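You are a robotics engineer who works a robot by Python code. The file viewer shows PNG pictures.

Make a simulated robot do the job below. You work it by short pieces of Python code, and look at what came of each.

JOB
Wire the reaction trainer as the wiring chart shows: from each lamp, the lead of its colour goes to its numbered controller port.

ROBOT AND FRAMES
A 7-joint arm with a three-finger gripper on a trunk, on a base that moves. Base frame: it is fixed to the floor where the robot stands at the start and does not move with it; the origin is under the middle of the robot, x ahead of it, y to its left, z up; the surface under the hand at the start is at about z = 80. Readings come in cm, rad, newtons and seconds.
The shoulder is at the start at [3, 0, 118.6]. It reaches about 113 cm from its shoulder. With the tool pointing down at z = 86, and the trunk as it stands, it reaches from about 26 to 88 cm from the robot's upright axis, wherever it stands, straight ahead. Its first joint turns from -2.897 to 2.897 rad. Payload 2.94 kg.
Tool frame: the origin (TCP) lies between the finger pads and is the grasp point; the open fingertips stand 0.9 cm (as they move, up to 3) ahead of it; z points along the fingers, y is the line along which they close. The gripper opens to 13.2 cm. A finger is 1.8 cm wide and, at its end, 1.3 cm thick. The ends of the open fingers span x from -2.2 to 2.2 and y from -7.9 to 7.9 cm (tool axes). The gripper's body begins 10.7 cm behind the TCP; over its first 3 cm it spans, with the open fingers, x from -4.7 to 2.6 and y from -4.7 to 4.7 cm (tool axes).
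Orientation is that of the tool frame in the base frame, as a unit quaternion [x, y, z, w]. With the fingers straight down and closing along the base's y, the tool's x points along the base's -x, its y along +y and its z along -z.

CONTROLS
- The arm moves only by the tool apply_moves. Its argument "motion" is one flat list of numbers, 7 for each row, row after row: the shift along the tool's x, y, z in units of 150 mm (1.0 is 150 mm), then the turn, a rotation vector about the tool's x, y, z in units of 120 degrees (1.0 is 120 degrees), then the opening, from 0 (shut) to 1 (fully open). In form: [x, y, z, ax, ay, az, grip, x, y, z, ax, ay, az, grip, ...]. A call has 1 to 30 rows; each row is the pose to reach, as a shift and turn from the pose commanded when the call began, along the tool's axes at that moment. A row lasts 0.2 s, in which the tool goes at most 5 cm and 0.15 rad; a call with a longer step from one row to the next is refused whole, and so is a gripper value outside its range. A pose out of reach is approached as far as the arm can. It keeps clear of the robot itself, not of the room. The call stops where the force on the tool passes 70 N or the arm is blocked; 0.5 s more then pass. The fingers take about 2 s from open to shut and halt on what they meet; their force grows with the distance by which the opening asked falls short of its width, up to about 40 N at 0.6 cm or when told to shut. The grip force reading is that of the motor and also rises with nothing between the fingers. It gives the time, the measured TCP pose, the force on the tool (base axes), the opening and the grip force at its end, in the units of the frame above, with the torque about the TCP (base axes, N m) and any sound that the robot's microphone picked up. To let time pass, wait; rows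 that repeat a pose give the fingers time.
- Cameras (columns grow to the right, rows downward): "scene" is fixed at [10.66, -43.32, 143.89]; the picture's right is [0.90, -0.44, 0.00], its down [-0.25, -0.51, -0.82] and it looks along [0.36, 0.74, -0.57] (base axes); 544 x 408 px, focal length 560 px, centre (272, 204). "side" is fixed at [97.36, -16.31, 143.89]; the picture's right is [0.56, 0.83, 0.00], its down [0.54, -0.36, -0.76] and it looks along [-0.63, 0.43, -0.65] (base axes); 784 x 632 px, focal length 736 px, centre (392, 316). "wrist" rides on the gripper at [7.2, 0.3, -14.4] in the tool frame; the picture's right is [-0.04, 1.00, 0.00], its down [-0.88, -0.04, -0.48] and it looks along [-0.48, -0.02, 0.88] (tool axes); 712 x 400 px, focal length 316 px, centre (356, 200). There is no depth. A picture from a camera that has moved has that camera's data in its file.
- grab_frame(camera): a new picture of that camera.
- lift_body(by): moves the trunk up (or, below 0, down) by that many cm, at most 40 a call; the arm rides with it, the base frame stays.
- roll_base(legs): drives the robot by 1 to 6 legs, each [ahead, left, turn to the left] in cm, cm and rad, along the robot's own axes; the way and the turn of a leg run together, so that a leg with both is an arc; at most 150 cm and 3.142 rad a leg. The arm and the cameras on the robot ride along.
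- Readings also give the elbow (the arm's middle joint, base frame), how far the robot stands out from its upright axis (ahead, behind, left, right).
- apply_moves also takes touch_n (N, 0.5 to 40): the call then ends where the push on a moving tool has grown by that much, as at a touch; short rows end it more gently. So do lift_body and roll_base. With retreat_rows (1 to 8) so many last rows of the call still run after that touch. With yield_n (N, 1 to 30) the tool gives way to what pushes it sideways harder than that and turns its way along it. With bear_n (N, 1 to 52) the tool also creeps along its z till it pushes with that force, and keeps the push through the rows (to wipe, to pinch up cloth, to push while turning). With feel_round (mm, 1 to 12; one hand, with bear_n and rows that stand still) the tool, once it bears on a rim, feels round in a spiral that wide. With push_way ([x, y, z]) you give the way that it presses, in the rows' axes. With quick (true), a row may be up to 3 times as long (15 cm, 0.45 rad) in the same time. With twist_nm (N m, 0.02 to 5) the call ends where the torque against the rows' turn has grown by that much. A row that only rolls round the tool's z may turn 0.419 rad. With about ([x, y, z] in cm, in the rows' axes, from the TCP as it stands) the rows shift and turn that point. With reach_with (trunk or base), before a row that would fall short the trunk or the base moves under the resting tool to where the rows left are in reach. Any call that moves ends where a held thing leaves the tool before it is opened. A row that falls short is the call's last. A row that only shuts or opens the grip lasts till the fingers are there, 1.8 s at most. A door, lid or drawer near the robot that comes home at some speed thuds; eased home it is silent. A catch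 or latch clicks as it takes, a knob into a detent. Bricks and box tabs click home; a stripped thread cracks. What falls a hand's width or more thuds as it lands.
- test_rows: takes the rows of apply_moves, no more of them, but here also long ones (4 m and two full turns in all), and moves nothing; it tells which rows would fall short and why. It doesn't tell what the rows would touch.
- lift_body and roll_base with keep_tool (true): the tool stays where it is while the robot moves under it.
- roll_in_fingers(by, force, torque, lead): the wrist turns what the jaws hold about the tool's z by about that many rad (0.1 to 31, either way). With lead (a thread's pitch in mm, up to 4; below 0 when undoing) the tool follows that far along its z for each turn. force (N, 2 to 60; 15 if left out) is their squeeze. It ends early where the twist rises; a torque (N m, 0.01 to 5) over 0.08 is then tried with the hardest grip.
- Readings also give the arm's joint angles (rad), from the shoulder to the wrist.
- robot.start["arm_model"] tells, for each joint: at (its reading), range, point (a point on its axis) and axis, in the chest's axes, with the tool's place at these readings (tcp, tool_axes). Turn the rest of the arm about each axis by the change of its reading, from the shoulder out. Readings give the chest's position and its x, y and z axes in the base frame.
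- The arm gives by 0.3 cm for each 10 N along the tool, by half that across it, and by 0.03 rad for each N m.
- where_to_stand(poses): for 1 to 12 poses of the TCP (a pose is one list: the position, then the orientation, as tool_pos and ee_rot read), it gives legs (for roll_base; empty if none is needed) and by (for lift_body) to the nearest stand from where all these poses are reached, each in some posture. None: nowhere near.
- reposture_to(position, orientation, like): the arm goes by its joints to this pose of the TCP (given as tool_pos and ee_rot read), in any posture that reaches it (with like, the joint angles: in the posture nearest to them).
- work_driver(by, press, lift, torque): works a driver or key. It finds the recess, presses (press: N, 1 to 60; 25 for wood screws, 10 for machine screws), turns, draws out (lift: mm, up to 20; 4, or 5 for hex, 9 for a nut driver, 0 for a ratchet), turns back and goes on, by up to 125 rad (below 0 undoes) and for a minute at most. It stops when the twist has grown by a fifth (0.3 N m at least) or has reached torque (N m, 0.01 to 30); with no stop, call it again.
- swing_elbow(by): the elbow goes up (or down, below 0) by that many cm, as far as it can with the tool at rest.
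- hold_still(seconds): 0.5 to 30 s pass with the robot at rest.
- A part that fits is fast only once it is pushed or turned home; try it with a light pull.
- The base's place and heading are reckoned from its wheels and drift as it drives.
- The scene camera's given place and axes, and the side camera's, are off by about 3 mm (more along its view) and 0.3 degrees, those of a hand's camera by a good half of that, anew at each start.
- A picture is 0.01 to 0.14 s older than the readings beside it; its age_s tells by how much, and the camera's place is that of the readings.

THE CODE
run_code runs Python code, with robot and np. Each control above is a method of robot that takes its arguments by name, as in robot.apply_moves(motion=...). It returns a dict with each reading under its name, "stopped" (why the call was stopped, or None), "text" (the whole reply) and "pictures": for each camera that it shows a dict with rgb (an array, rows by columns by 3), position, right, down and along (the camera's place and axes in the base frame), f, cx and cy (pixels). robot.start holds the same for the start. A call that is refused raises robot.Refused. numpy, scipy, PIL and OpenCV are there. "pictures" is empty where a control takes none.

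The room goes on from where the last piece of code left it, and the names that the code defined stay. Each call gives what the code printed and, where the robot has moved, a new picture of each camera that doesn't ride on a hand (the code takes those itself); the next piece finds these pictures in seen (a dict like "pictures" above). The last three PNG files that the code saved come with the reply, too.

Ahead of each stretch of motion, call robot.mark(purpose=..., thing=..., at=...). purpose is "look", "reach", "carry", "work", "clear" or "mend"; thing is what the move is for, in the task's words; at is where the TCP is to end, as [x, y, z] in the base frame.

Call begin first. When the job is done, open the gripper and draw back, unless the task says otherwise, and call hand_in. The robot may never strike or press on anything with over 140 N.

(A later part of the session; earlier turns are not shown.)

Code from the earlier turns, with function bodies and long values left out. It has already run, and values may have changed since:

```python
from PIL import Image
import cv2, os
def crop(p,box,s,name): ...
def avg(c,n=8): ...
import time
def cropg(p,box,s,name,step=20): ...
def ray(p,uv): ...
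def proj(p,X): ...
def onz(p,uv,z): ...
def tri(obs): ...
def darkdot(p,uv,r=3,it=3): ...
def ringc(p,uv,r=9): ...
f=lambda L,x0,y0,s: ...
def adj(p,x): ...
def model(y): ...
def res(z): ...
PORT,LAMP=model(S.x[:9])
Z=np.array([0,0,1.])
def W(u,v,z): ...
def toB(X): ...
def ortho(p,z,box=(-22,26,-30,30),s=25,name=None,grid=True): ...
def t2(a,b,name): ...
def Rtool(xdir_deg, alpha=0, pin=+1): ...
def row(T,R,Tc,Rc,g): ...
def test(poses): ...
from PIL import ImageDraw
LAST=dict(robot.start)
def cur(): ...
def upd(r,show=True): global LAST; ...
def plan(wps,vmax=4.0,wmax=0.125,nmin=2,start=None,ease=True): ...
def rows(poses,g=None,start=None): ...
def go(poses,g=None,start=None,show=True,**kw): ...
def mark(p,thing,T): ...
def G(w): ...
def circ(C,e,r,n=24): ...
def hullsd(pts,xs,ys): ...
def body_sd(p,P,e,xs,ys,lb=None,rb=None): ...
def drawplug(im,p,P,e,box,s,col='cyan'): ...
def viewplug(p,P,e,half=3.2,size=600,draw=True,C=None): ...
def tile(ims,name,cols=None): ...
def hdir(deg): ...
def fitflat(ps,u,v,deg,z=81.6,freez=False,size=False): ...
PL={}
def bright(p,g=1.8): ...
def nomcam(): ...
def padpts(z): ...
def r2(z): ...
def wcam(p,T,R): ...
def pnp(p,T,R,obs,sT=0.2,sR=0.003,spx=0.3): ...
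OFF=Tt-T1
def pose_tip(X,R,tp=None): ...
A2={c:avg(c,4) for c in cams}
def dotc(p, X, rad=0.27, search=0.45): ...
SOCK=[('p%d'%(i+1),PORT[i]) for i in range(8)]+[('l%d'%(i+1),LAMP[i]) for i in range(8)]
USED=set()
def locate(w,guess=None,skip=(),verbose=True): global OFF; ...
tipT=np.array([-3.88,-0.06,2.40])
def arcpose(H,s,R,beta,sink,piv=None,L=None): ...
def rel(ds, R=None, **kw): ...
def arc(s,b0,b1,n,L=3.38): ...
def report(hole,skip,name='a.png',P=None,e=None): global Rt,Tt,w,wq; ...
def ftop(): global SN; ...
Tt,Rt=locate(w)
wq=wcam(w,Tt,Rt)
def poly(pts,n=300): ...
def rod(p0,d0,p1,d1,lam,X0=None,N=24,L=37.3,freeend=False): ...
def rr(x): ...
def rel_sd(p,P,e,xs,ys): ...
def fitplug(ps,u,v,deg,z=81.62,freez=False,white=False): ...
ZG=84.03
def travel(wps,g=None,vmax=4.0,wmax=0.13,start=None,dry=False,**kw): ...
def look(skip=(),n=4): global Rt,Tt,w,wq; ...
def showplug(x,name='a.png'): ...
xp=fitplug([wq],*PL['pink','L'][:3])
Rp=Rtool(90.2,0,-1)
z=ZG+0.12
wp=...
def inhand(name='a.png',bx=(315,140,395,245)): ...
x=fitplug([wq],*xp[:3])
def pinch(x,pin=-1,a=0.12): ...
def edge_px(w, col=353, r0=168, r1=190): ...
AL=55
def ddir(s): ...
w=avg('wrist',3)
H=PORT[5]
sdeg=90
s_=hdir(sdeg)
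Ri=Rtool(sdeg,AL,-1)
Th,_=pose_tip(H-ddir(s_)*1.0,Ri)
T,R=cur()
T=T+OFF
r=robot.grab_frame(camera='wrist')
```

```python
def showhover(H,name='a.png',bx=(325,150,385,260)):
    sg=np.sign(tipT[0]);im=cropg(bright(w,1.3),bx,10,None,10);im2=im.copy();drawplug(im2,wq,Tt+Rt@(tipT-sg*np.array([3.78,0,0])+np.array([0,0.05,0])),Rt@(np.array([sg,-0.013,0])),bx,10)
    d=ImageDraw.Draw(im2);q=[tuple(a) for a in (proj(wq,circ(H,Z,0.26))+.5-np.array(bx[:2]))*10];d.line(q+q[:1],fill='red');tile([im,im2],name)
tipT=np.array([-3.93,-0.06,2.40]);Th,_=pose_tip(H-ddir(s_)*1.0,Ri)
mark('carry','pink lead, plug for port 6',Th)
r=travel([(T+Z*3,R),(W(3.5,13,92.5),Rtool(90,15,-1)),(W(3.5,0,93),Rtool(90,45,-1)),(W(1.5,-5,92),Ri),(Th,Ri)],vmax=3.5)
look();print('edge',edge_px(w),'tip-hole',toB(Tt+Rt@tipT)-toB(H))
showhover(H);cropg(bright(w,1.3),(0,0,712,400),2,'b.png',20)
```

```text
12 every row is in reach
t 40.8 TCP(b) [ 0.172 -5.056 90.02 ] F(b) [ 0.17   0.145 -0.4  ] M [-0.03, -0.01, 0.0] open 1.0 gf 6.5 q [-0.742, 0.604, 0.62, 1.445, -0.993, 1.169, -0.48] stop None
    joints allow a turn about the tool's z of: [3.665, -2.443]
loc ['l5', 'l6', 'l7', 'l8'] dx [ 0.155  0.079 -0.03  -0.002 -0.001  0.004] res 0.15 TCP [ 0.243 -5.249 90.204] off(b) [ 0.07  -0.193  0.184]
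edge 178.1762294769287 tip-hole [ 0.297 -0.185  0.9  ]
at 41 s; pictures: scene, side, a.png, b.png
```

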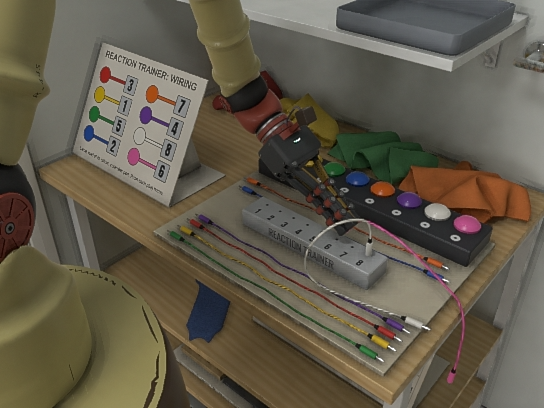

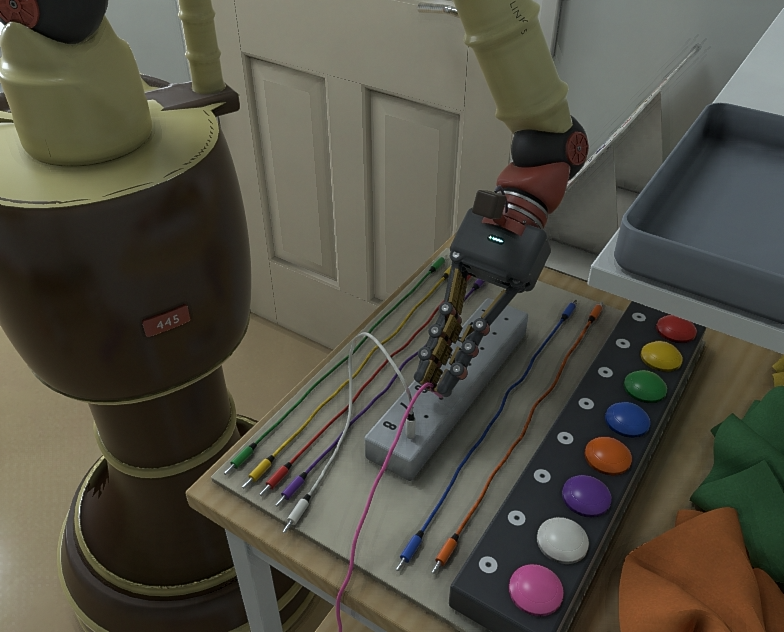

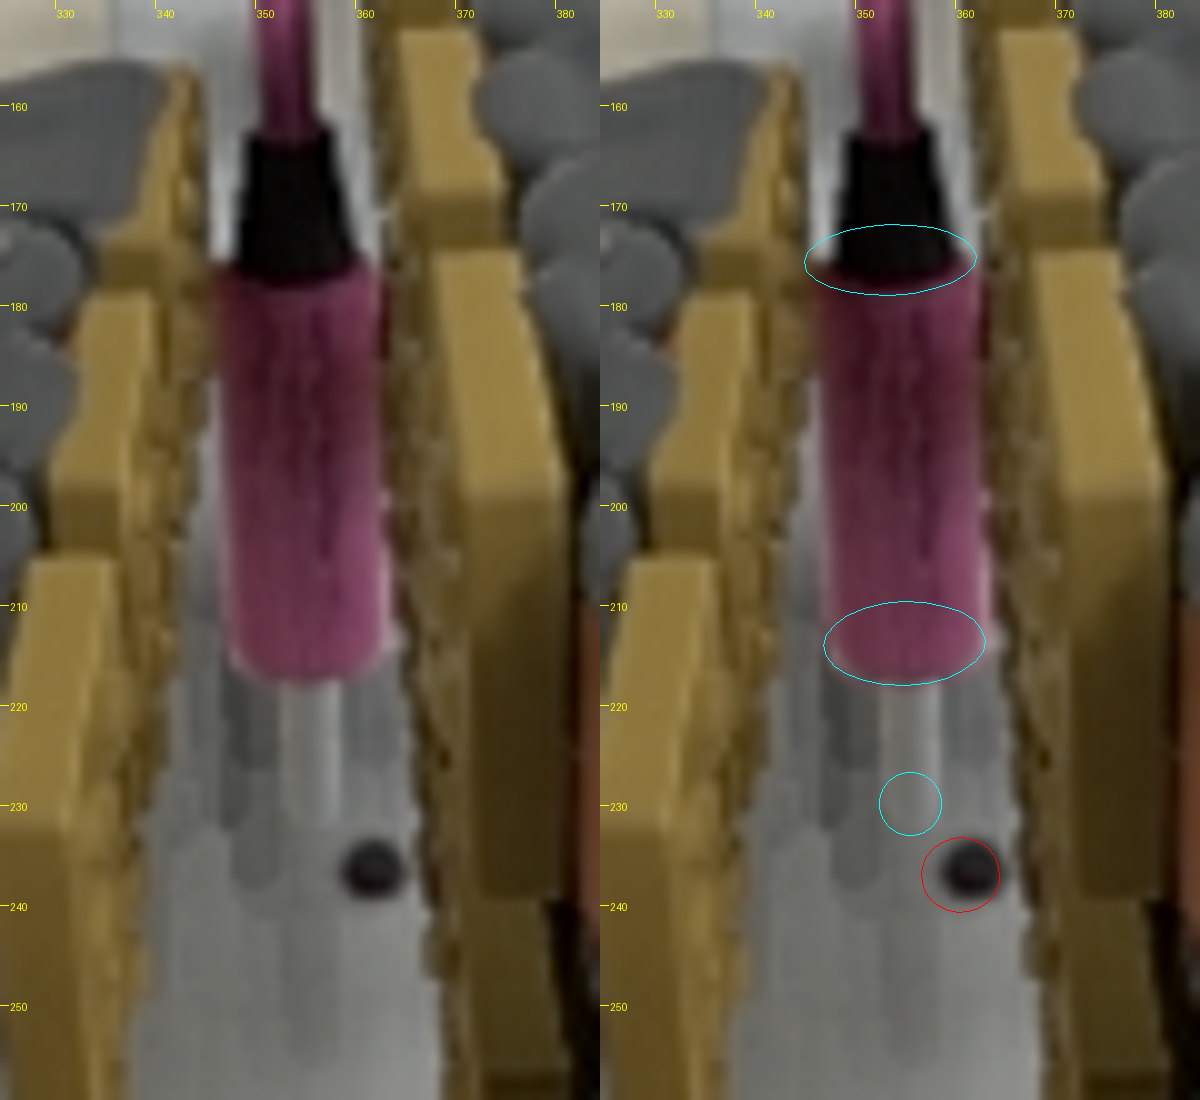

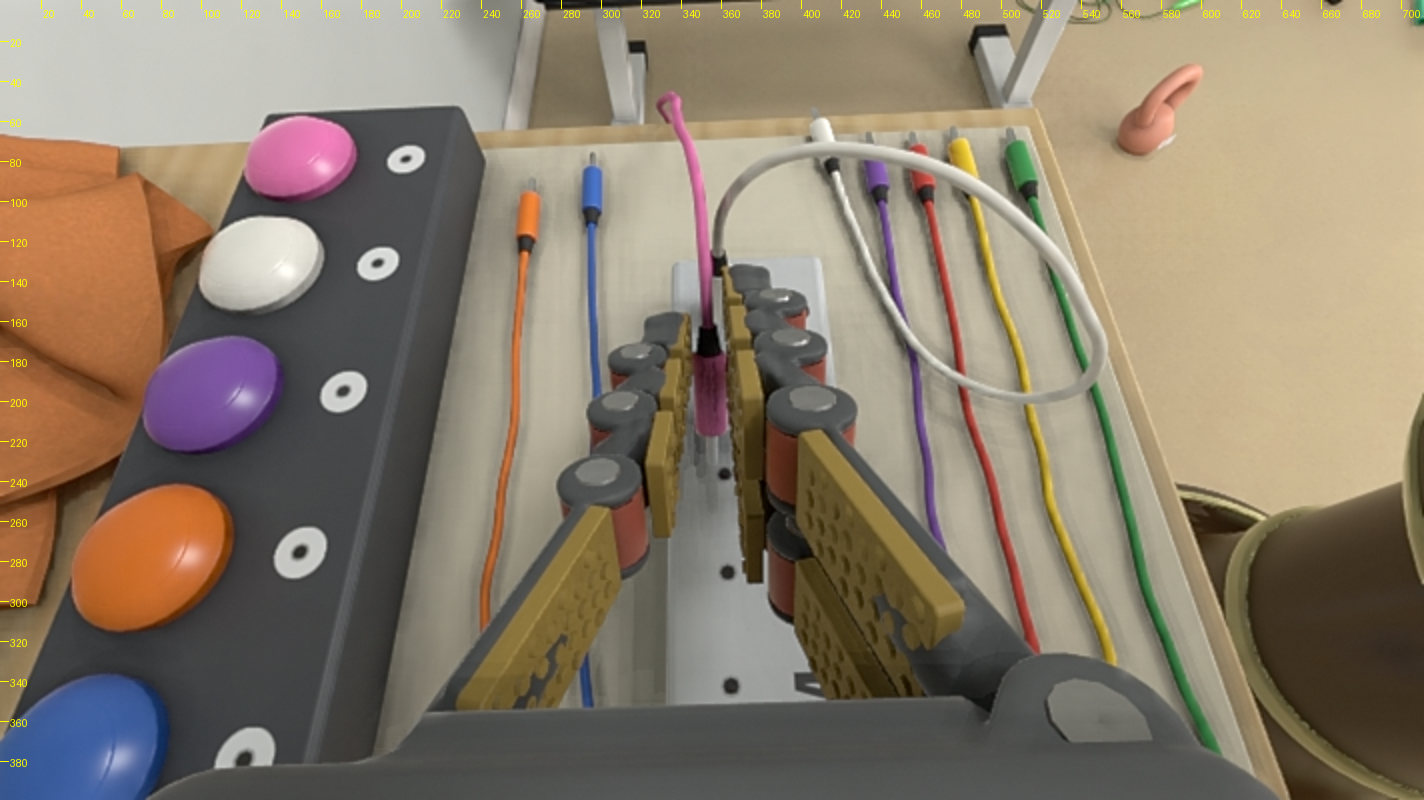

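```python
def dotc(p,X,search=0.4):
    uv=proj(p,X);H_,Wd=p['rgb'].shape[:2];k=p['f']/((X-p['position'])@p['along']);m=int((search+0.5)*k)+4
    if not(m<uv[0]<Wd-m and m<uv[1]<H_-m) or k<0: return None
    g=p['f32'].mean(2);b=cv2.GaussianBlur(g,(0,0),0.13*k)-cv2.GaussianBlur(g,(0,0),0.3*k)
    x0,y0=int(round(uv[0])),int(round(uv[1]));s=int(search*k)
    sub=b[y0-s:y0+s+1,x0-s:x0+s+1];iy,ix=np.unravel_index(sub.argmin(),sub.shape);c=np.array([x0-s+ix,y0-s+iy],float)
    for _ in range(3):
        R_=int(0.55*k)+2;cx,cy=int(round(c[0])),int(round(c[1]))
        if not(R_<cx<Wd-R_-1 and R_<cy<H_-R_-1): return None
        ys,xs=np.mgrid[cy-R_:cy+R_+1,cx-R_:cx+R_+1]
        d=p['along']+p['right']*((xs+.5-p['cx'])/p['f'])[...,None]+p['down']*((ys+.5-p['cy'])/p['f'])[...,None]
        Xg=p['position']+d*((X[2]-p['position'][2])/d[...,2])[...,None];rr=np.linalg.norm(Xg-onz(p,c,X[2]),axis=-1)
        I=g[ys,xs];ring=I[(rr>0.31)&(rr<0.40)]
        if len(ring)<5: return None
        bg=np.median(ring);lo=I[rr<0.25].min()
        w_=np.clip((bg-I)/(bg-lo+1e-6)-0.3,0,0.4)*(rr<0.32)
        if w_.sum()<=0: return None
        c=np.array([(w_*xs).sum(),(w_*ys).sum()])/w_.sum()
    if bg<55 or lo>0.6*bg or np.percentile(ring,8)<0.68*bg: return None
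    return c
def locate(w,guess=None,skip=(),verbose=True):
    global OFF
    T,R=cur();Tg,Rg=guess or (T+OFF,R);Tt,Rt=Tg,Rg
    for ps_ in range(2):
        q=wcam(w,Tt,Rt);obs=[];nm=[]
        for n,X in SOCK:
            if n in skip or n in USED: continue
            c=dotc(q,X,0.5 if ps_==0 else 0.2)
            if c is not None: obs.append((X,c));nm.append(n)
        if not obs: print('no sockets');return Tg,Rg
        while True:
            Tt,Rt,x,e=pnp(w,Tg,Rg,obs,sT=0.15,sR=0.003);e=e.reshape(-1,2);k=np.linalg.norm(e,axis=1).argmax()
            if np.linalg.norm(e[k])<0.9 or len(obs)<3:break
            print('drop',nm.pop(k),e[k]);obs.pop(k)
    if verbose: print('loc',nm,'dx',x,'res',np.abs(e).max().round(2),'TCP',toB(Tt),'off(b)',toB(Tt)-toB(T))
    OFF=Tt-T;return Tt,Rt
look();print('tip-hole',toB(Tt+Rt@tipT)-toB(H),proj(wq,H),dotc(wq,H))
ftop();cropg(bright(SN['scene'],1.3),(330,190,544,408),5,'c.png',10)
```

```text
loc ['p4', 'p5', 'l5', 'l6', 'l7', 'l8'] dx [ 0.061  0.033 -0.072 -0.004 -0.001  0.001] res 0.21 TCP [ 0.312 -5.243 90.132] off(b) [ 0.139 -0.186  0.112]
tip-hole [ 0.364 -0.188  0.827] [361.552 236.655] None
at 42 s; pictures: c.png
```

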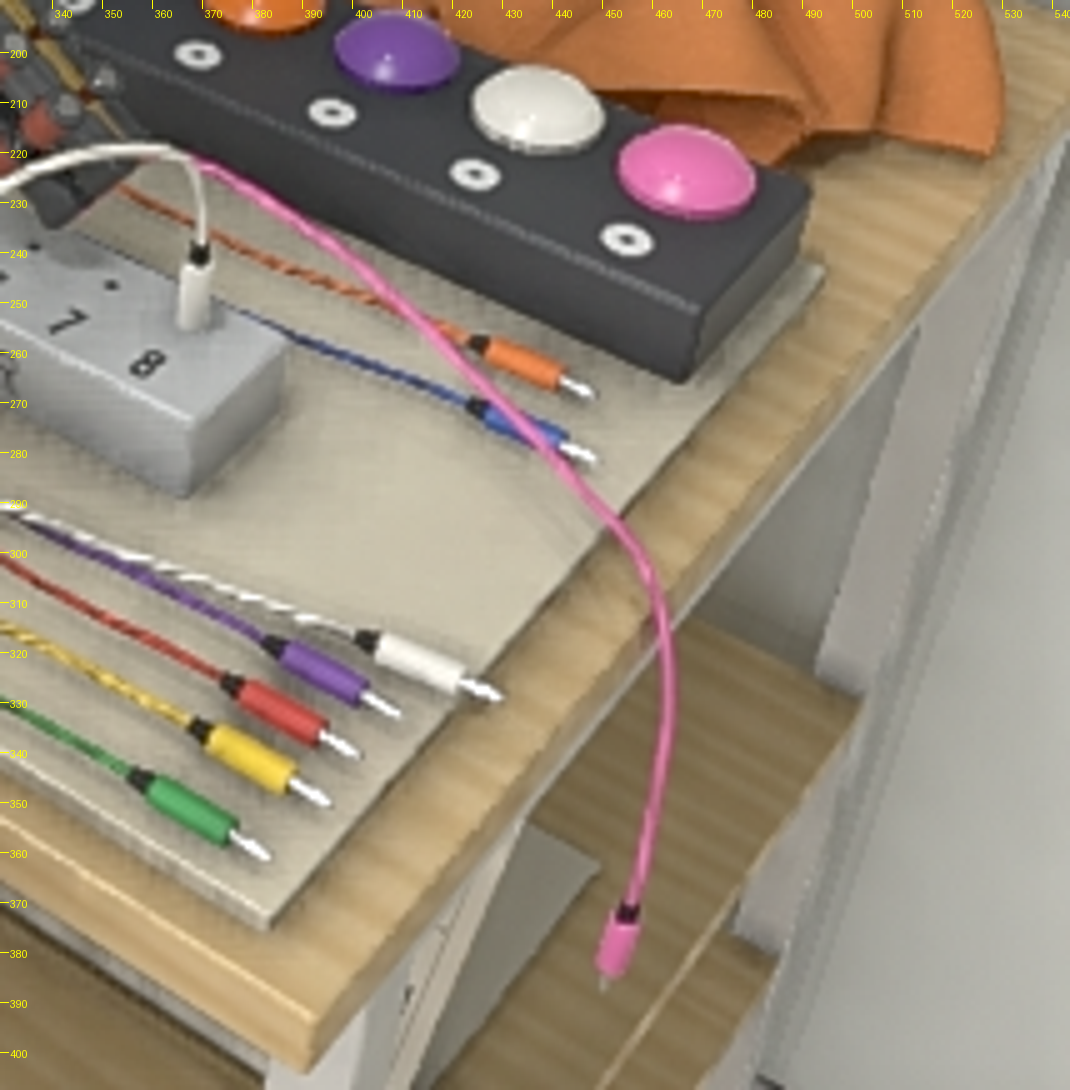

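```python
def swivel(H,s,g=None,b0=AL):
    sg=np.sign(tipT[0]);piv=np.array([0.5*sg,-0.03,tipT[2]]);L=abs(tipT[0])-0.5;dd=ddir(s)
    tip0=Tt+Rt@tipT
    tips=[(tip0+H-dd*0.5)/2,H-dd*0.45,H-dd*0.15,H+dd*0.08]
    ps=[pose_tip(t,Rt) for t in tips]
    for b in np.r_[b0,np.linspace(b0,87,8)[1:]]:
        r_=L-np.interp(b,[55,64,72,80,87],[0.28,0.38,0.46,0.56,0.72]);a=np.radians(b)
        ps.append((H+r_*(-s*np.cos(a)+Z*np.sin(a))-Rt@piv,Rt))
    return go(ps,g,start=(Tt,Rt),touch_n=25)
def checkup(H,skip,name='a.png',bx=(325,150,385,230)):
    look(skip=skip);sg=np.sign(tipT[0]);pv=Tt+Rt@np.array([0.5*sg,-0.03,tipT[2]]);L=abs(tipT[0])-0.5
    d=pv-H;print('pivot-hole s,y,z',round(d@s_,2),round(d@np.cross(Z,s_),2),round(d[2],2),'home z',round(2.07+L-3.38,2))
    im=cropg(bright(w,1.3),bx,10,None,10);im2=im.copy();drawplug(im2,wq,H+Z*(d[2]+3.38-L+0.53),-Z,bx,10);tile([im,im2],name);return d
mark('work','pink plug into port 6',H+Z*3.8+s_*1.7)
r=swivel(H,s_,G(0.54));d=checkup(H,['p6'])
```

```text
t 44.6 TCP(b) [-0.179 -3.291 89.13 ] F(b) [-0.773 -2.604  4.1  ] M [-0.19, -0.05, 0.01] open 0.96 gf 24.4 q [-0.775, 0.635, 0.616, 1.422, -0.969, 1.187, -0.471] stop None
    joints allow a turn about the tool's z of: [3.665, -2.443]
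loc ['p4', 'p5', 'l4', 'l5', 'l6', 'l7', 'l8'] dx [-0.035  0.083 -0.097 -0.004 -0.001  0.001] res 0.22 TCP [-0.04  -3.387 89.145] off(b) [ 0.139 -0.096  0.015]
pivot-hole s,y,z -0.31 0.02 2.67 home z 2.12
at 45 s; pictures: scene, side, a.png
```

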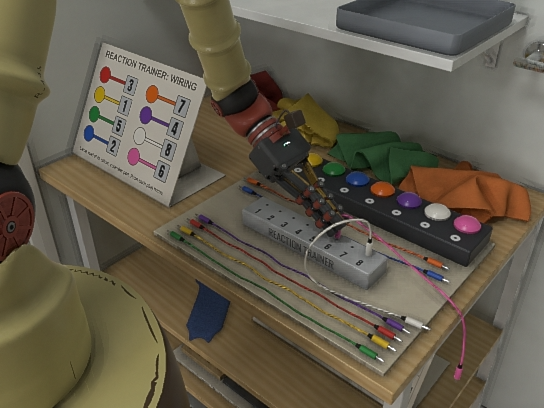

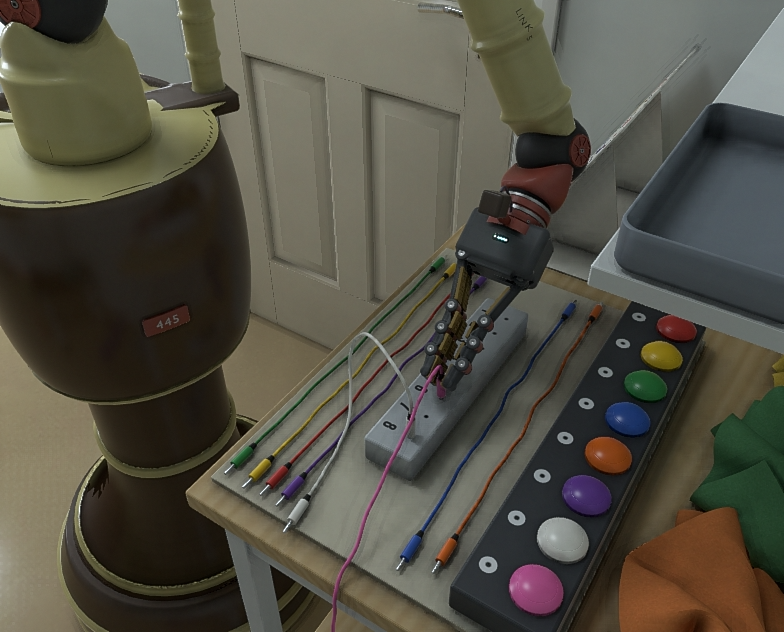

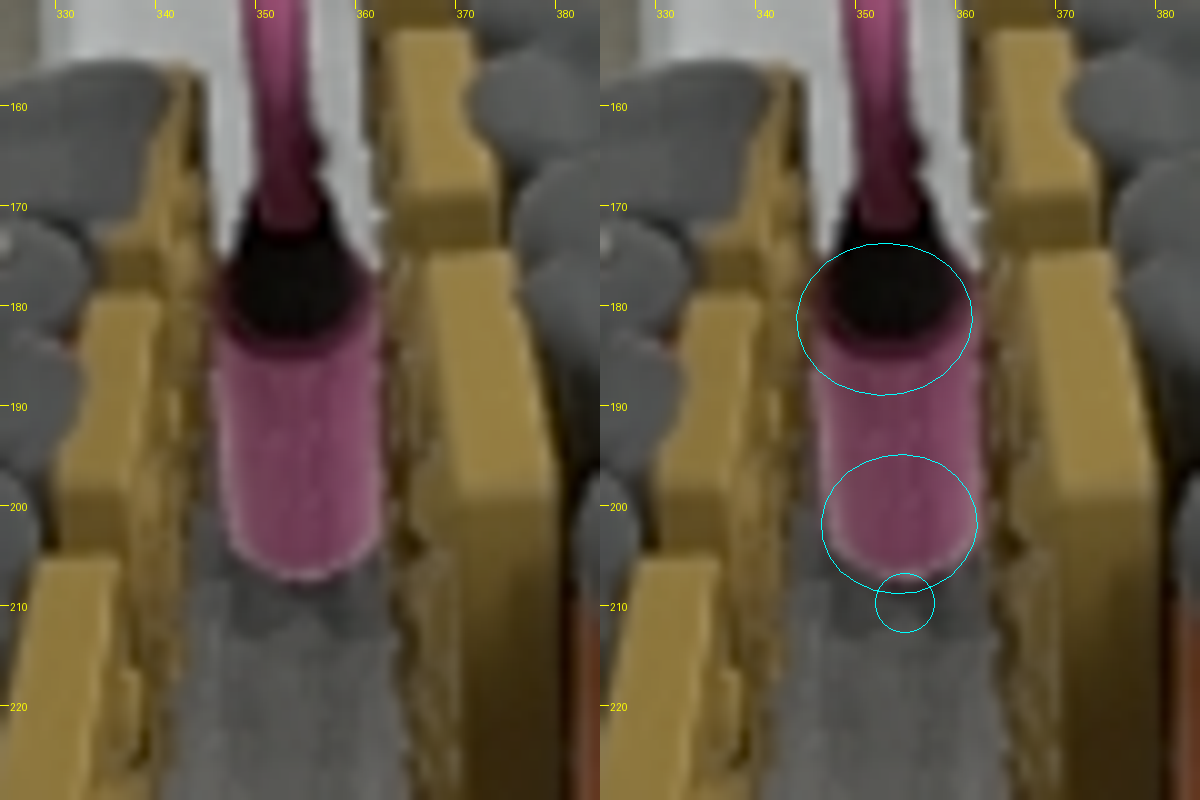

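```python
def Fb(): 
    r=LAST;m=[l for l in r['text'].split('\n') if l.startswith('mean force')]
    return np.array(eval(m[0].split(':')[1])) if m else np.array(r['ft_force'])
def press(d,s0=-0.12,extra=0.42,g=None):
    L=abs(tipT[0])-0.5;F=Fb();y_=np.cross(Z,s_)
    lat=s_*(s0-d@s_+0.5*0.022*(F@s_))+y_*(-(d@y_)+0.5*0.018*(F@y_))
    dz=(d[2]-0.028*max(F[2],0))-(2.07+L-3.38-extra);print('lat',lat@s_,lat@y_,'dz',dz)
    fr=[0.08,0.25,0.45,0.65,0.82,0.94,1,1,1]
    r=rel([lat*min(1,(k+1)/2)-Z*dz*a for k,a in enumerate(fr)],g=g,touch_n=30)
    return 'snap' in r['text']
def tug(f=3.5):
    up=0.028*(max(Fb()[2],0)+f)
    r=rel([Z*up*a for a in (0.5,0.85,1,1,1)]);F=Fb()[2];print('pull',F);return F
ok=press(d);d=checkup(H,['p6'])
if ok: tug()
```

```text
lat 0.16094581986091272 -0.01119208325287762 dz 0.8542207178408656
t 46.7 TCP(b) [-0.116 -3.09  88.29 ] F(b) [-3.177 -0.071  9.   ] M [-0.18, 0.09, -0.03] open 0.96 gf 24.5 q [-0.775, 0.653, 0.616, 1.408, -0.965, 1.185, -0.469] stop None
    mean force: [-2.25, -1.97, 8.33]
    joints allow a turn about the tool's z of: [3.665, -2.618]
    heard: snap
loc ['p4', 'l4', 'l5', 'l6', 'l7', 'l8'] dx [-0.037 -0.028  0.137 -0.003 -0.002 -0.   ] res 0.24 TCP [-0.022 -3.197 88.442] off(b) [ 0.094 -0.107  0.152]
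pivot-hole s,y,z -0.12 0.0 1.96 home z 2.12
t 47.8 TCP(b) [-0.129 -3.095 88.3  ] F(b) [-0.91  -3.958 -3.   ] M [-0.12, 0.01, -0.01] open 0.96 gf 24.6 q [-0.777, 0.646, 0.618, 1.415, -0.965, 1.182, -0.466] stop None
    mean force: [0.09, -3.01, -2.48]
    joints allow a turn about the tool's z of: [3.665, -2.443]
pull -2.48
at 48 s; pictures: scene, side, a.png
```

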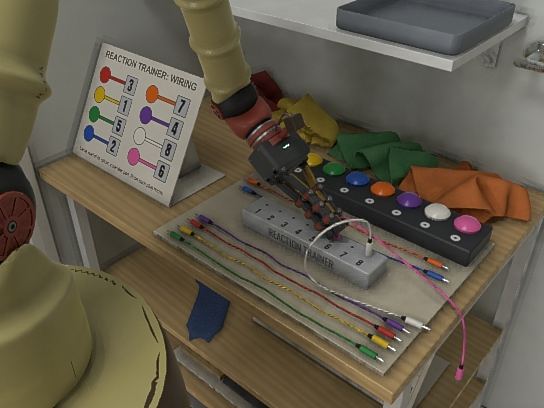

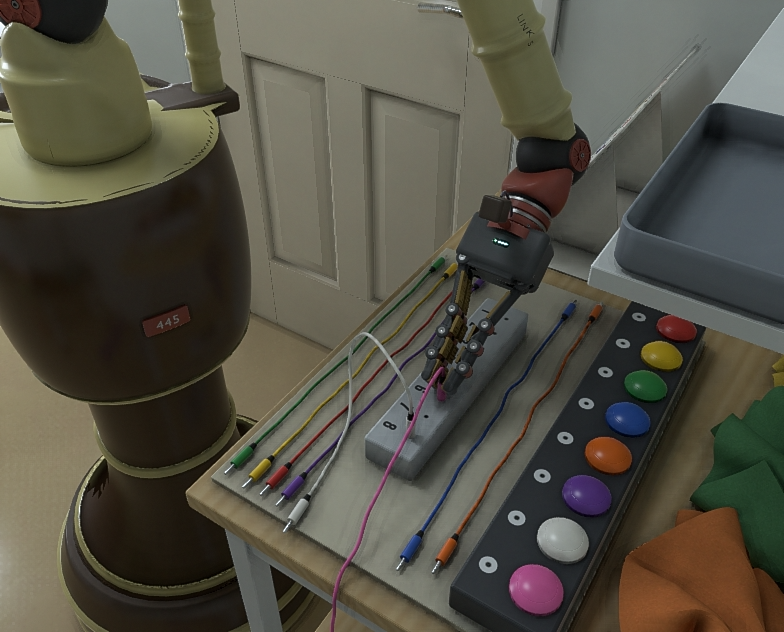

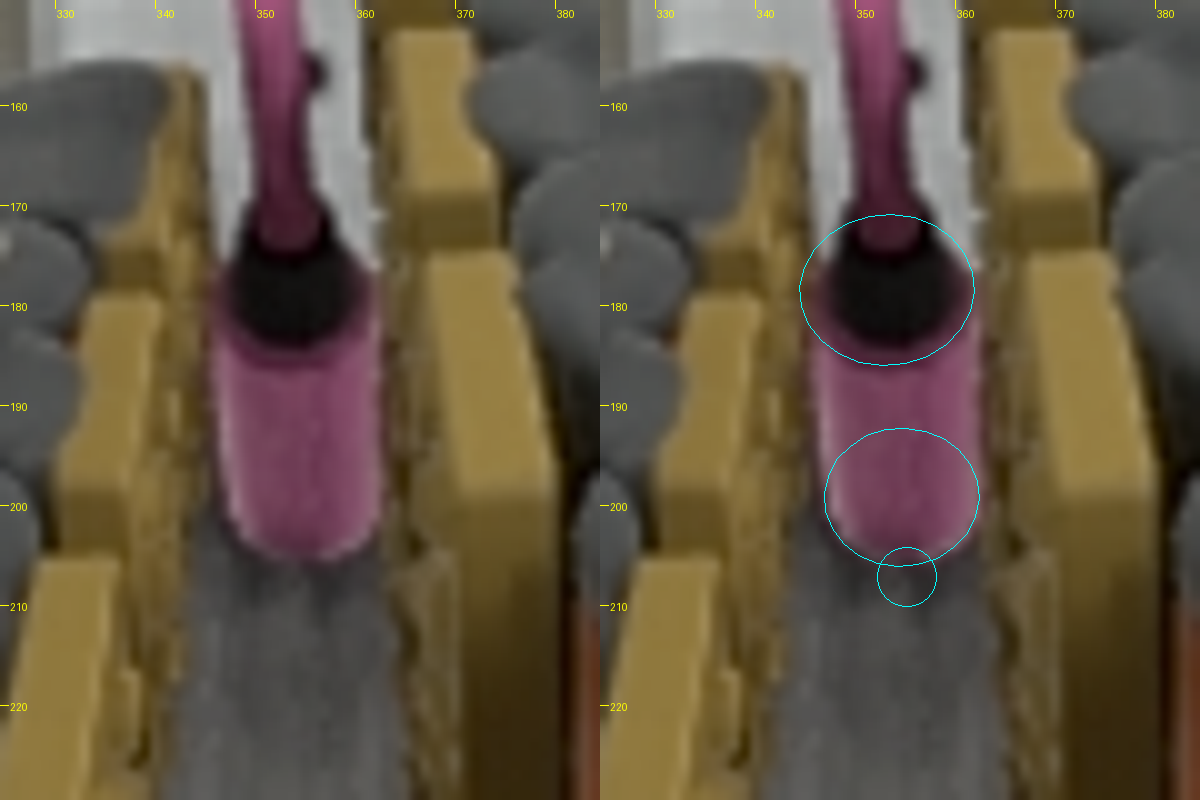

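```python
# everything in board coordinates (u,v,z)
BOX=[(-4.2,1.8,-14,14,84.7),(11.8,21.3,-23.4,23.8,84.7),(-16.2,22,-24.7,25,81.12),(-17.6,36,-26.7,70,80.7)]
def simlead(X,path,dur,lam=11.5,mp=12.,mu=0.6,settle=0.6,fixed_far=False,rec=False):
    # X: nodes; 0,1 = held plug (front, relief end); -2,-1 = far plug (relief end, front)
    X=X.copy();n=len(X);l0=np.r_[3.35,np.full(n-3,37.3/(n-3)),3.35];h=l0[1]
    m=np.full(n,h);m[[1,-2]]=h/2+mp*0.35;m[[0,-1]]=mp*0.65;rad=np.full(n,0.17);rad[[0,1,-2,-1]]=0.45
    g=981.;EI=lam**3*g;kb=np.full(n-2,EI/h);kb[[0,-1]]*=2;dt=3e-4;Vv=np.zeros_like(X);out=[]
    ts=np.linspace(0,dur,len(path));P=np.array(path);ns=int((dur+settle)/dt);tt=np.minimum(np.arange(ns)*dt,dur)
    PP=np.stack([np.interp(tt,ts,P.reshape(len(P),6)[:,k]) for k in range(6)],1).reshape(ns,2,3);far=X[-2:].copy()
    for i in range(ns):
        D=np.diff(X,axis=0);l=np.sqrt((D*D).sum(1));t=D/l[:,None];F=np.zeros_like(X)
        fa=(3000*g*(l-l0)/l0)[:,None]*t
        c=(t[:-1]*t[1:]).sum(1)[:,None];k=kb[:,None]
        G_=np.zeros_like(D);G_[:-1]-=k*(t[1:]-c*t[:-1])/l[:-1,None];G_[1:]-=k*(t[:-1]-c*t[1:])/l[1:,None]
        fa+=G_;F[:-1]+=fa;F[1:]-=fa
        Vv+=dt*F/m[:,None];Vv[:,2]-=dt*g;Vv*=1-dt*6;Vv[1:-1]+=0.02*(Vv[:-2]+Vv[2:]-2*Vv[1:-1])*(h/m[1:-1,None])
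        for u0,u1,v0,v1,z1 in BOX:
            d=np.stack([X[:,0]-u0,u1-X[:,0],X[:,1]-v0,v1-X[:,1],z1-X[:,2]],1)+rad[:,None];j=np.nonzero((d.min(1)>0)&(X[:,2]>z1-4))[0]
            if len(j):
                a=d[j].argmin(1);nn=np.array([[-1,0,0],[1,0,0],[0,-1,0],[0,1,0],[0,0,1.]])[a];vn=(Vv[j]*nn).sum(1);J=np.maximum(d[j,a]*60-vn,0)
                vt=Vv[j]-vn[:,None]*nn;s=np.sqrt((vt*vt).sum(1))+1e-9;Vv[j]+=J[:,None]*nn-vt*np.minimum(1,mu*J/s)[:,None]
        X+=dt*Vv;Vv[:2]=(PP[i]-PP[max(i-1,0)])/dt;X[:2]=PP[i]
        if fixed_far: X[-2:]=far;Vv[-2:]=0
        if rec and i%1000==0: out.append(X.copy())
    return (X,out) if rec else X
def flatlead(c,end,n=23):
    a=PL[c,end];b=PL[c,'R' if end=='L' else 'L'];e=lambda x:np.array([np.cos(np.radians(x[2])),np.sin(np.radians(x[2])),0]);P=lambda x:np.array([x[0],x[1],81.58])
    X=np.vstack([P(a)+e(a)*2.6,np.linspace(P(a)-e(a)*.75,P(b)-e(b)*.75,n-2),P(b)+e(b)*2.6]);X[2:-2,2]=81.3;X[2:-2,0]+=0.2*np.sin(np.arange(n-4)*0.9);return X
def plugpath(poses,pin=-1):
    return [np.array([toB(T+R@np.array([pin*2.72,0,2.4])),toB(T+R@np.array([-pin*0.63,0,2.4]))]) for T,R in poses]
def carrysim(c,end,wps,pin=-1,vmax=3.5,H=None,X=None,**kw):
    a=PL[c,end];R=Rtool(a[2],0,pin);T=W(a[0],a[1],83.98)-hdir(a[2])*0.12
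    ps=[(T,R)]+plan([(T+Z*3,R)]+wps,vmax,0.13,start=(T,R));pp=plugpath(ps,pin)
    X=simlead(flatlead(c,end) if X is None else X,pp,0.2*len(ps),**kw)
    if H is not None: X=simlead(X,[pp[-1],np.array([toB(H)+[0,0,.6],toB(H)+[0,0,3.95]]),np.array([toB(H),toB(H)+[0,0,3.35]])],1.5,**kw)
    return X
hov=lambda H,sd,al=55,pin=-1:pose_tip(H-ddir(hdir(sd))*1.0,Rtool(sd,al,pin),np.array([pin*3.9,-0.06,2.4]))
wW=[(W(-6.5,12,93),Rtool(90,12,-1)),(W(-6.5,-6,93),Rtool(90,36,-1)),(W(-3.5,-12.5,92),Rtool(90,45,-1)),hov(PORT[7],90,45)]
wP=[(W(3.5,13,92.5),Rtool(90,15,-1)),(W(3.5,0,93),Rtool(90,45,-1)),(W(1.5,-5,92),Rtool(90,55,-1)),hov(PORT[5],90)]
t=time.time()
for lam,mp,mu in[(11.5,12,0.6),(11.5,20,0.6),(11.5,12,1.0),(10,8,0.6)]:
    a=carrysim('white','L',wW,lam=lam,mp=mp,mu=mu);b=carrysim('pink','L',wP,lam=lam,mp=mp,mu=mu)
    print(lam,mp,mu,'white',a[-2].round(1),a[11].round(1),'pink',b[-2].round(1),b[11].round(1),round(time.time()-t))
ftop();cropg(bright(SN['scene'],1.3),(330,190,544,408),5,'c.png',10)
```

```text
11.5 12 0.6 white [ -6.5 -28.4  62.3] [ -5.  -26.8  80.9] pink [  2.1 -29.7  68.2] [  1.2 -23.6  85.6] 6
11.5 20 0.6 white [ -4.8 -28.5  60.4] [ -4.  -26.9  79.1] pink [  1.7 -28.9  68. ] [  1.  -23.6  85.7] 11
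11.5 12 1.0 white [ -3.5 -29.   60.4] [ -2.7 -26.9  79.1] pink [  2.9 -29.4  68.2] [  1.8 -23.4  85.7] 16
10 8 0.6 white [ -5.4 -28.7  60.5] [ -4.5 -26.9  79.1] pink [  1.9 -29.6  68.2] [  1.1 -23.5  85.7] 24
at 48 s; pictures: c.png
```

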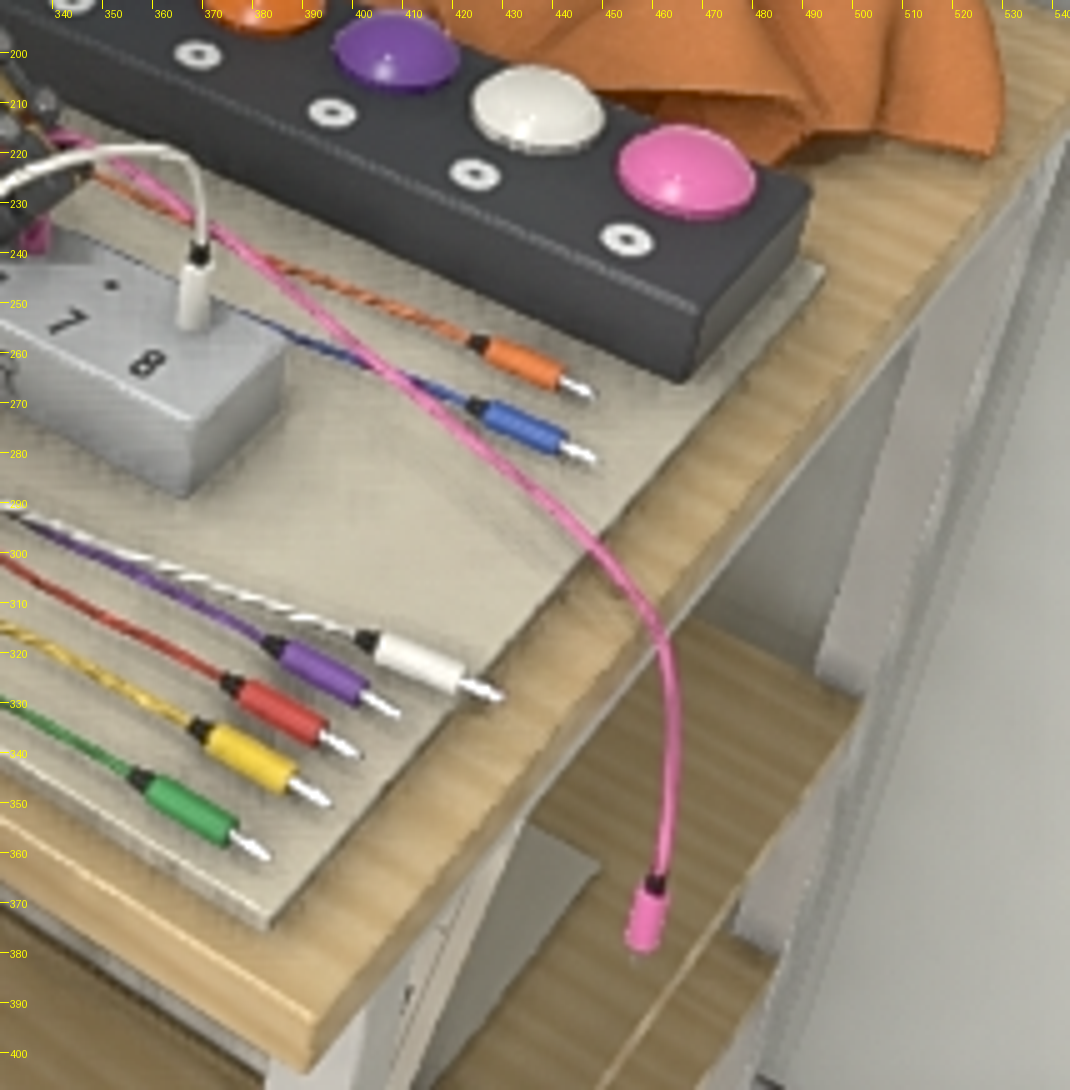

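```python
from concurrent.futures import ProcessPoolExecutor
print(os.cpu_count())
t=time.time()
for lam,mp,mu in[(11.5,25,1.0),(11.5,40,1.0),(10,20,1.0),(10,30,0.8),(9,14,1.0)]:
    a=carrysim('white','L',wW,lam=lam,mp=mp,mu=mu);b=carrysim('pink','L',wP,lam=lam,mp=mp,mu=mu)
    print(lam,mp,mu,'white',a[-2].round(1),a[11].round(1),'pink',b[-2].round(1),b[11].round(1),proj(SN['scene'],W(*b[-2])).round(),round(time.time()-t))
```

```text
2
11.5 25 1.0 white [ -5.5 -20.2  81.6] [  2.2 -30.9  88.2] pink [  1.9 -19.5  81.6] [ 12.6 -10.8  89.2] [416. 285.] 9
11.5 40 1.0 white [ -4.8 -19.1  81.6] [ -5.7 -30.1  90.1] pink [  2.  -18.2  81.6] [12.6 -9.8 89.3] [410. 281.] 17
10 20 1.0 white [ -5.  -19.2  81.6] [ -1.4 -31.1  87.2] pink [  2.2 -18.8  81.6] [12.3 -8.6 88.1] [413. 282.] 25
10 30 0.8 white [ -5.1 -19.7  81.6] [ -0.7 -31.3  87.6] pink [  2.1 -19.4  81.6] [12.4 -9.2 88.1] [416. 284.] 31
9 14 1.0 white [ -5.  -19.1  81.6] [-14.5 -18.5  89.2] pink [  2.4 -17.9  81.6] [ 9.5 -5.4 85.8] [409. 279.] 39
at 48 s; pictures: none, as the robot has not moved
```

```python
def plot(Xs,name='p.png'):
    s=12;im=Image.new('RGB',(80*s,(50+32)*s),'gray');d=ImageDraw.Draw(im)
    tp=lambda a:((40-a[1])*s,(26-a[0])*s);sdv=lambda a:((40-a[1])*s,(50+108-a[2])*s)
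    for (u0,u1,v0,v1,z),c in zip(BOX[::-1],['tan','beige','#333','#aaa']): d.rectangle([*tp((u1,v1)),*tp((u0,v0))],fill=c)
    d.rectangle([*tp((5,50)),*tp((-8.5,29.3))],fill='#ddd');d.line([sdv((0,40,81.1)),sdv((0,-26.7,81.1))],fill='black')
    for n,X in SOCK: x,y=tp(toB(X));d.ellipse([x-3,y-3,x+3,y+3],fill='red')
    for X,c in Xs:
        for fn in(tp,sdv):
            d.line([fn(a) for a in X],fill=c,width=3);d.line([fn(a) for a in X[-2:]],fill=c,width=10);d.line([fn(a) for a in X[:2]],fill=c,width=10)
    im.save(name)
PAR=[dict(lam=11.5,mp=13,mu=0.9),dict(lam=11.5,mp=22,mu=1.0)]
out=[]
def trial(c,end,wps,pin,H,col=None):
    for k,p in enumerate(PAR):
        X=carrysim(c,end,wps,pin=pin,H=H,**p);out.append((X,col or c));e=X[-1]-X[-2];print(c,k,'free rear',X[-2].round(1),'dir',round(np.degrees(np.arctan2(e[1],e[0]))),'top',X[:,2].max().round(1))
wO=[(W(11,-15,92),Rtool(-130,20,1)),(W(13,-7,92.5),Rtool(-180,45,1)),hov(LAMP[4],-195,55,1)]
trial('orange','R',wO,1,LAMP[4])
wB=[(W(6,-15,93),Rtool(-135,12,1)),(W(5,-3,95),Rtool(-180,30,1)),(W(3,6,93),Rtool(-180,50,1)),hov(PORT[1],-180,55,1)]
trial('blue','R',wB,1,PORT[1])
plot(out)
```

```text
orange 0 free rear [ 8.3 22.1 81.6] dir 104 top 95.3
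orange 1 free rear [10.4 21.8 83.1] dir 136 top 95.6
blue 0 free rear [ 4.5 18.5 81.6] dir 128 top 93.6
blue 1 free rear [ 4.3 18.4 81.6] dir 130 top 93.6
at 48 s; pictures: p.png
```

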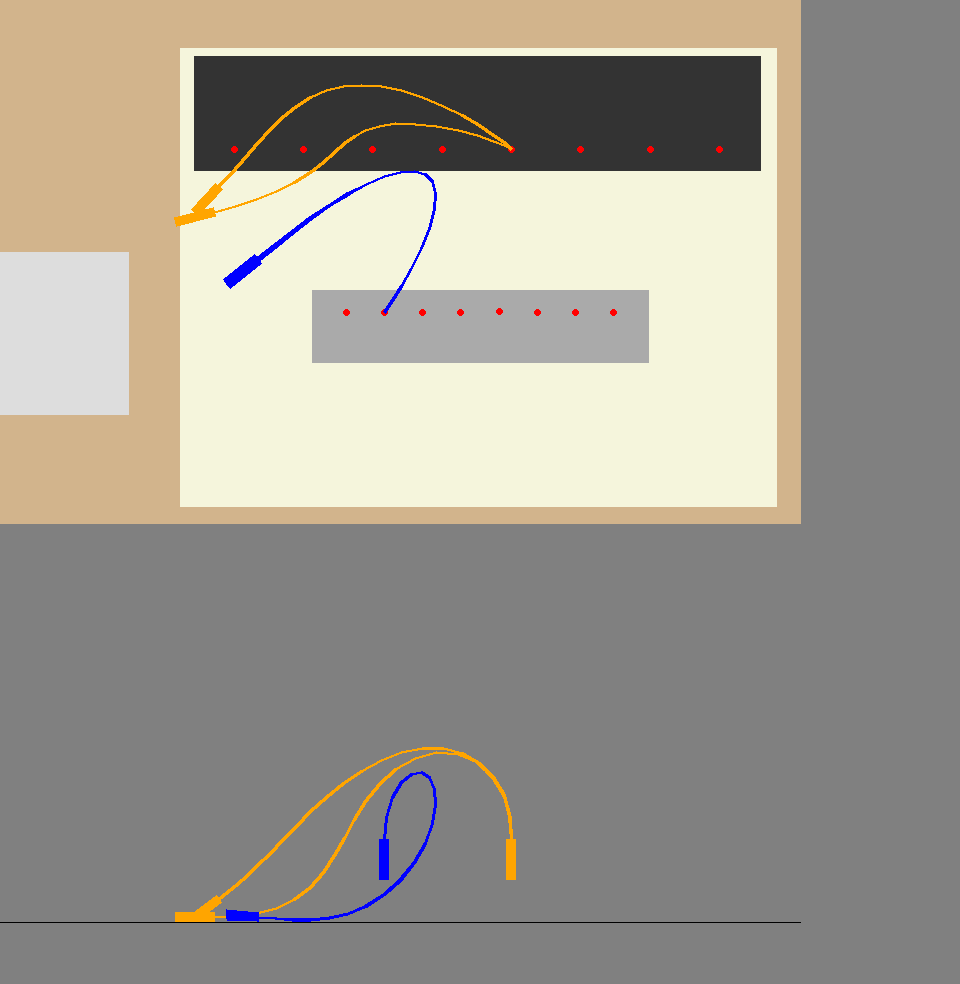

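```python
out=[]
wO1=[(W(10,-14,92),Rtool(-90,20,1)),(W(12,-6,92),Rtool(-100,45,1)),hov(LAMP[4],-105,55,1)]
trial('orange','R',wO1,1,LAMP[4],'orange')
wO2=[(W(8,-14,92),Rtool(-55,5,1)),(W(8,-4,92),Rtool(-60,15,1)),(W(11,-2,92),Rtool(-90,45,1)),hov(LAMP[4],-105,55,1)]
trial('orange','R',wO2,1,LAMP[4],'red')
wO3=[(W(8,-14,92),Rtool(-100,10,1)),(W(5,-5,94),Rtool(-120,30,1)),(W(9,-2,92),Rtool(-120,50,1)),hov(LAMP[4],-120,55,1)]
trial('orange','R',wO3,1,LAMP[4],'green')
plot(out)
```

```text
orange 0 free rear [ 7.3 27.3 81.7] dir 117 top 93.6
orange 1 free rear [10.4 22.8 83.3] dir 140 top 95.5
orange 0 free rear [10.4 21.9 81.6] dir 45 top 93.4
orange 1 free rear [ 8.8 20.7 81.6] dir 46 top 93.5
orange 0 free rear [ 1.7 27.6 81.7] dir 111 top 92.6
orange 1 free rear [10.6 22.2 83.6] dir 135 top 96.3
at 48 s; pictures: p.png
```

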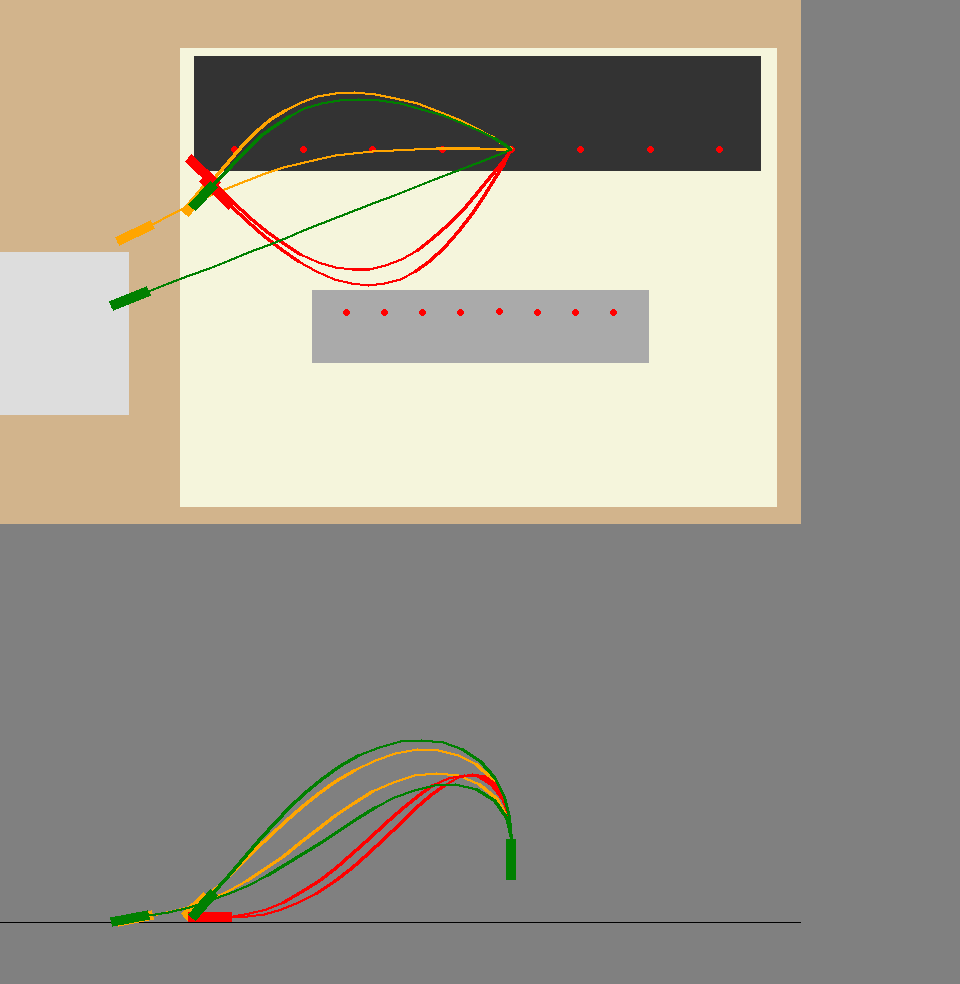

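```python
out=[]
wO=[(W(7,-15,95),Rtool(-115,8,1)),(W(4,-8,99),Rtool(-170,30,1)),(W(-3,-6,97),Rtool(-210,50,1)),(W(-3.5,-6,92),Rtool(-210,55,1)),hov(PORT[6],-210,55,1)]
trial('orange','R',wO,1,PORT[6])
wB=[(W(6,-15,93),Rtool(-125,8,1)),(W(5,-3,96),Rtool(-165,25,1)),(W(3,6,94),Rtool(-180,50,1)),hov(PORT[1],-185,55,1)]
trial('blue','R',wB,1,PORT[1])
plot(out)
T,R=cur()
for nm,p in[('p2 -185',hov(PORT[1],-185,55,1)),('p2 -200',hov(PORT[1],-200,55,1)),('p2 -150',hov(PORT[1],-150,55,1)),('p7',hov(PORT[6],-210,55,1)),('p4',hov(PORT[3],-180,55,1))]:
    print(nm,robot.test_rows(motion=rows([(p[0]+Z*10,Rtool(-90,0,1)),p,(p[0]-Z*1.5+hdir(180)*2,p[1])]))['text'])
print(LAST['trunk travel left (down, up)'],LAST['elbow'],LAST['stands out'])
```

```text
orange 0 free rear [ 9.4 18.3 81.8] dir 109 top 93.5
orange 1 free rear [ 8.7 19.8 81.7] dir 103 top 93.3
blue 0 free rear [ 4.3 18.8 81.6] dir 129 top 93.6
blue 1 free rear [ 4.3 18.4 81.6] dir 129 top 93.5
p2 -185 every row is in reach
p2 -200 every row is in reach
p2 -150 every row is in reach
p7 every row is in reach
p4 would fall short: row 2, 3 (row 2: joint 3, 7 at its end (1 is at the shoulder); short by 2.1 cm and 0.349 rad; another posture of the arm reaches the last pose; with reach_with the robot looks for a place from which the rows are in reach)
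[-25.0, 29.0] [29.02, 25.11, 139.25] [56.1, 27.0, 47.0, 27.0]
at 48 s; pictures: scene, side, p.png
```

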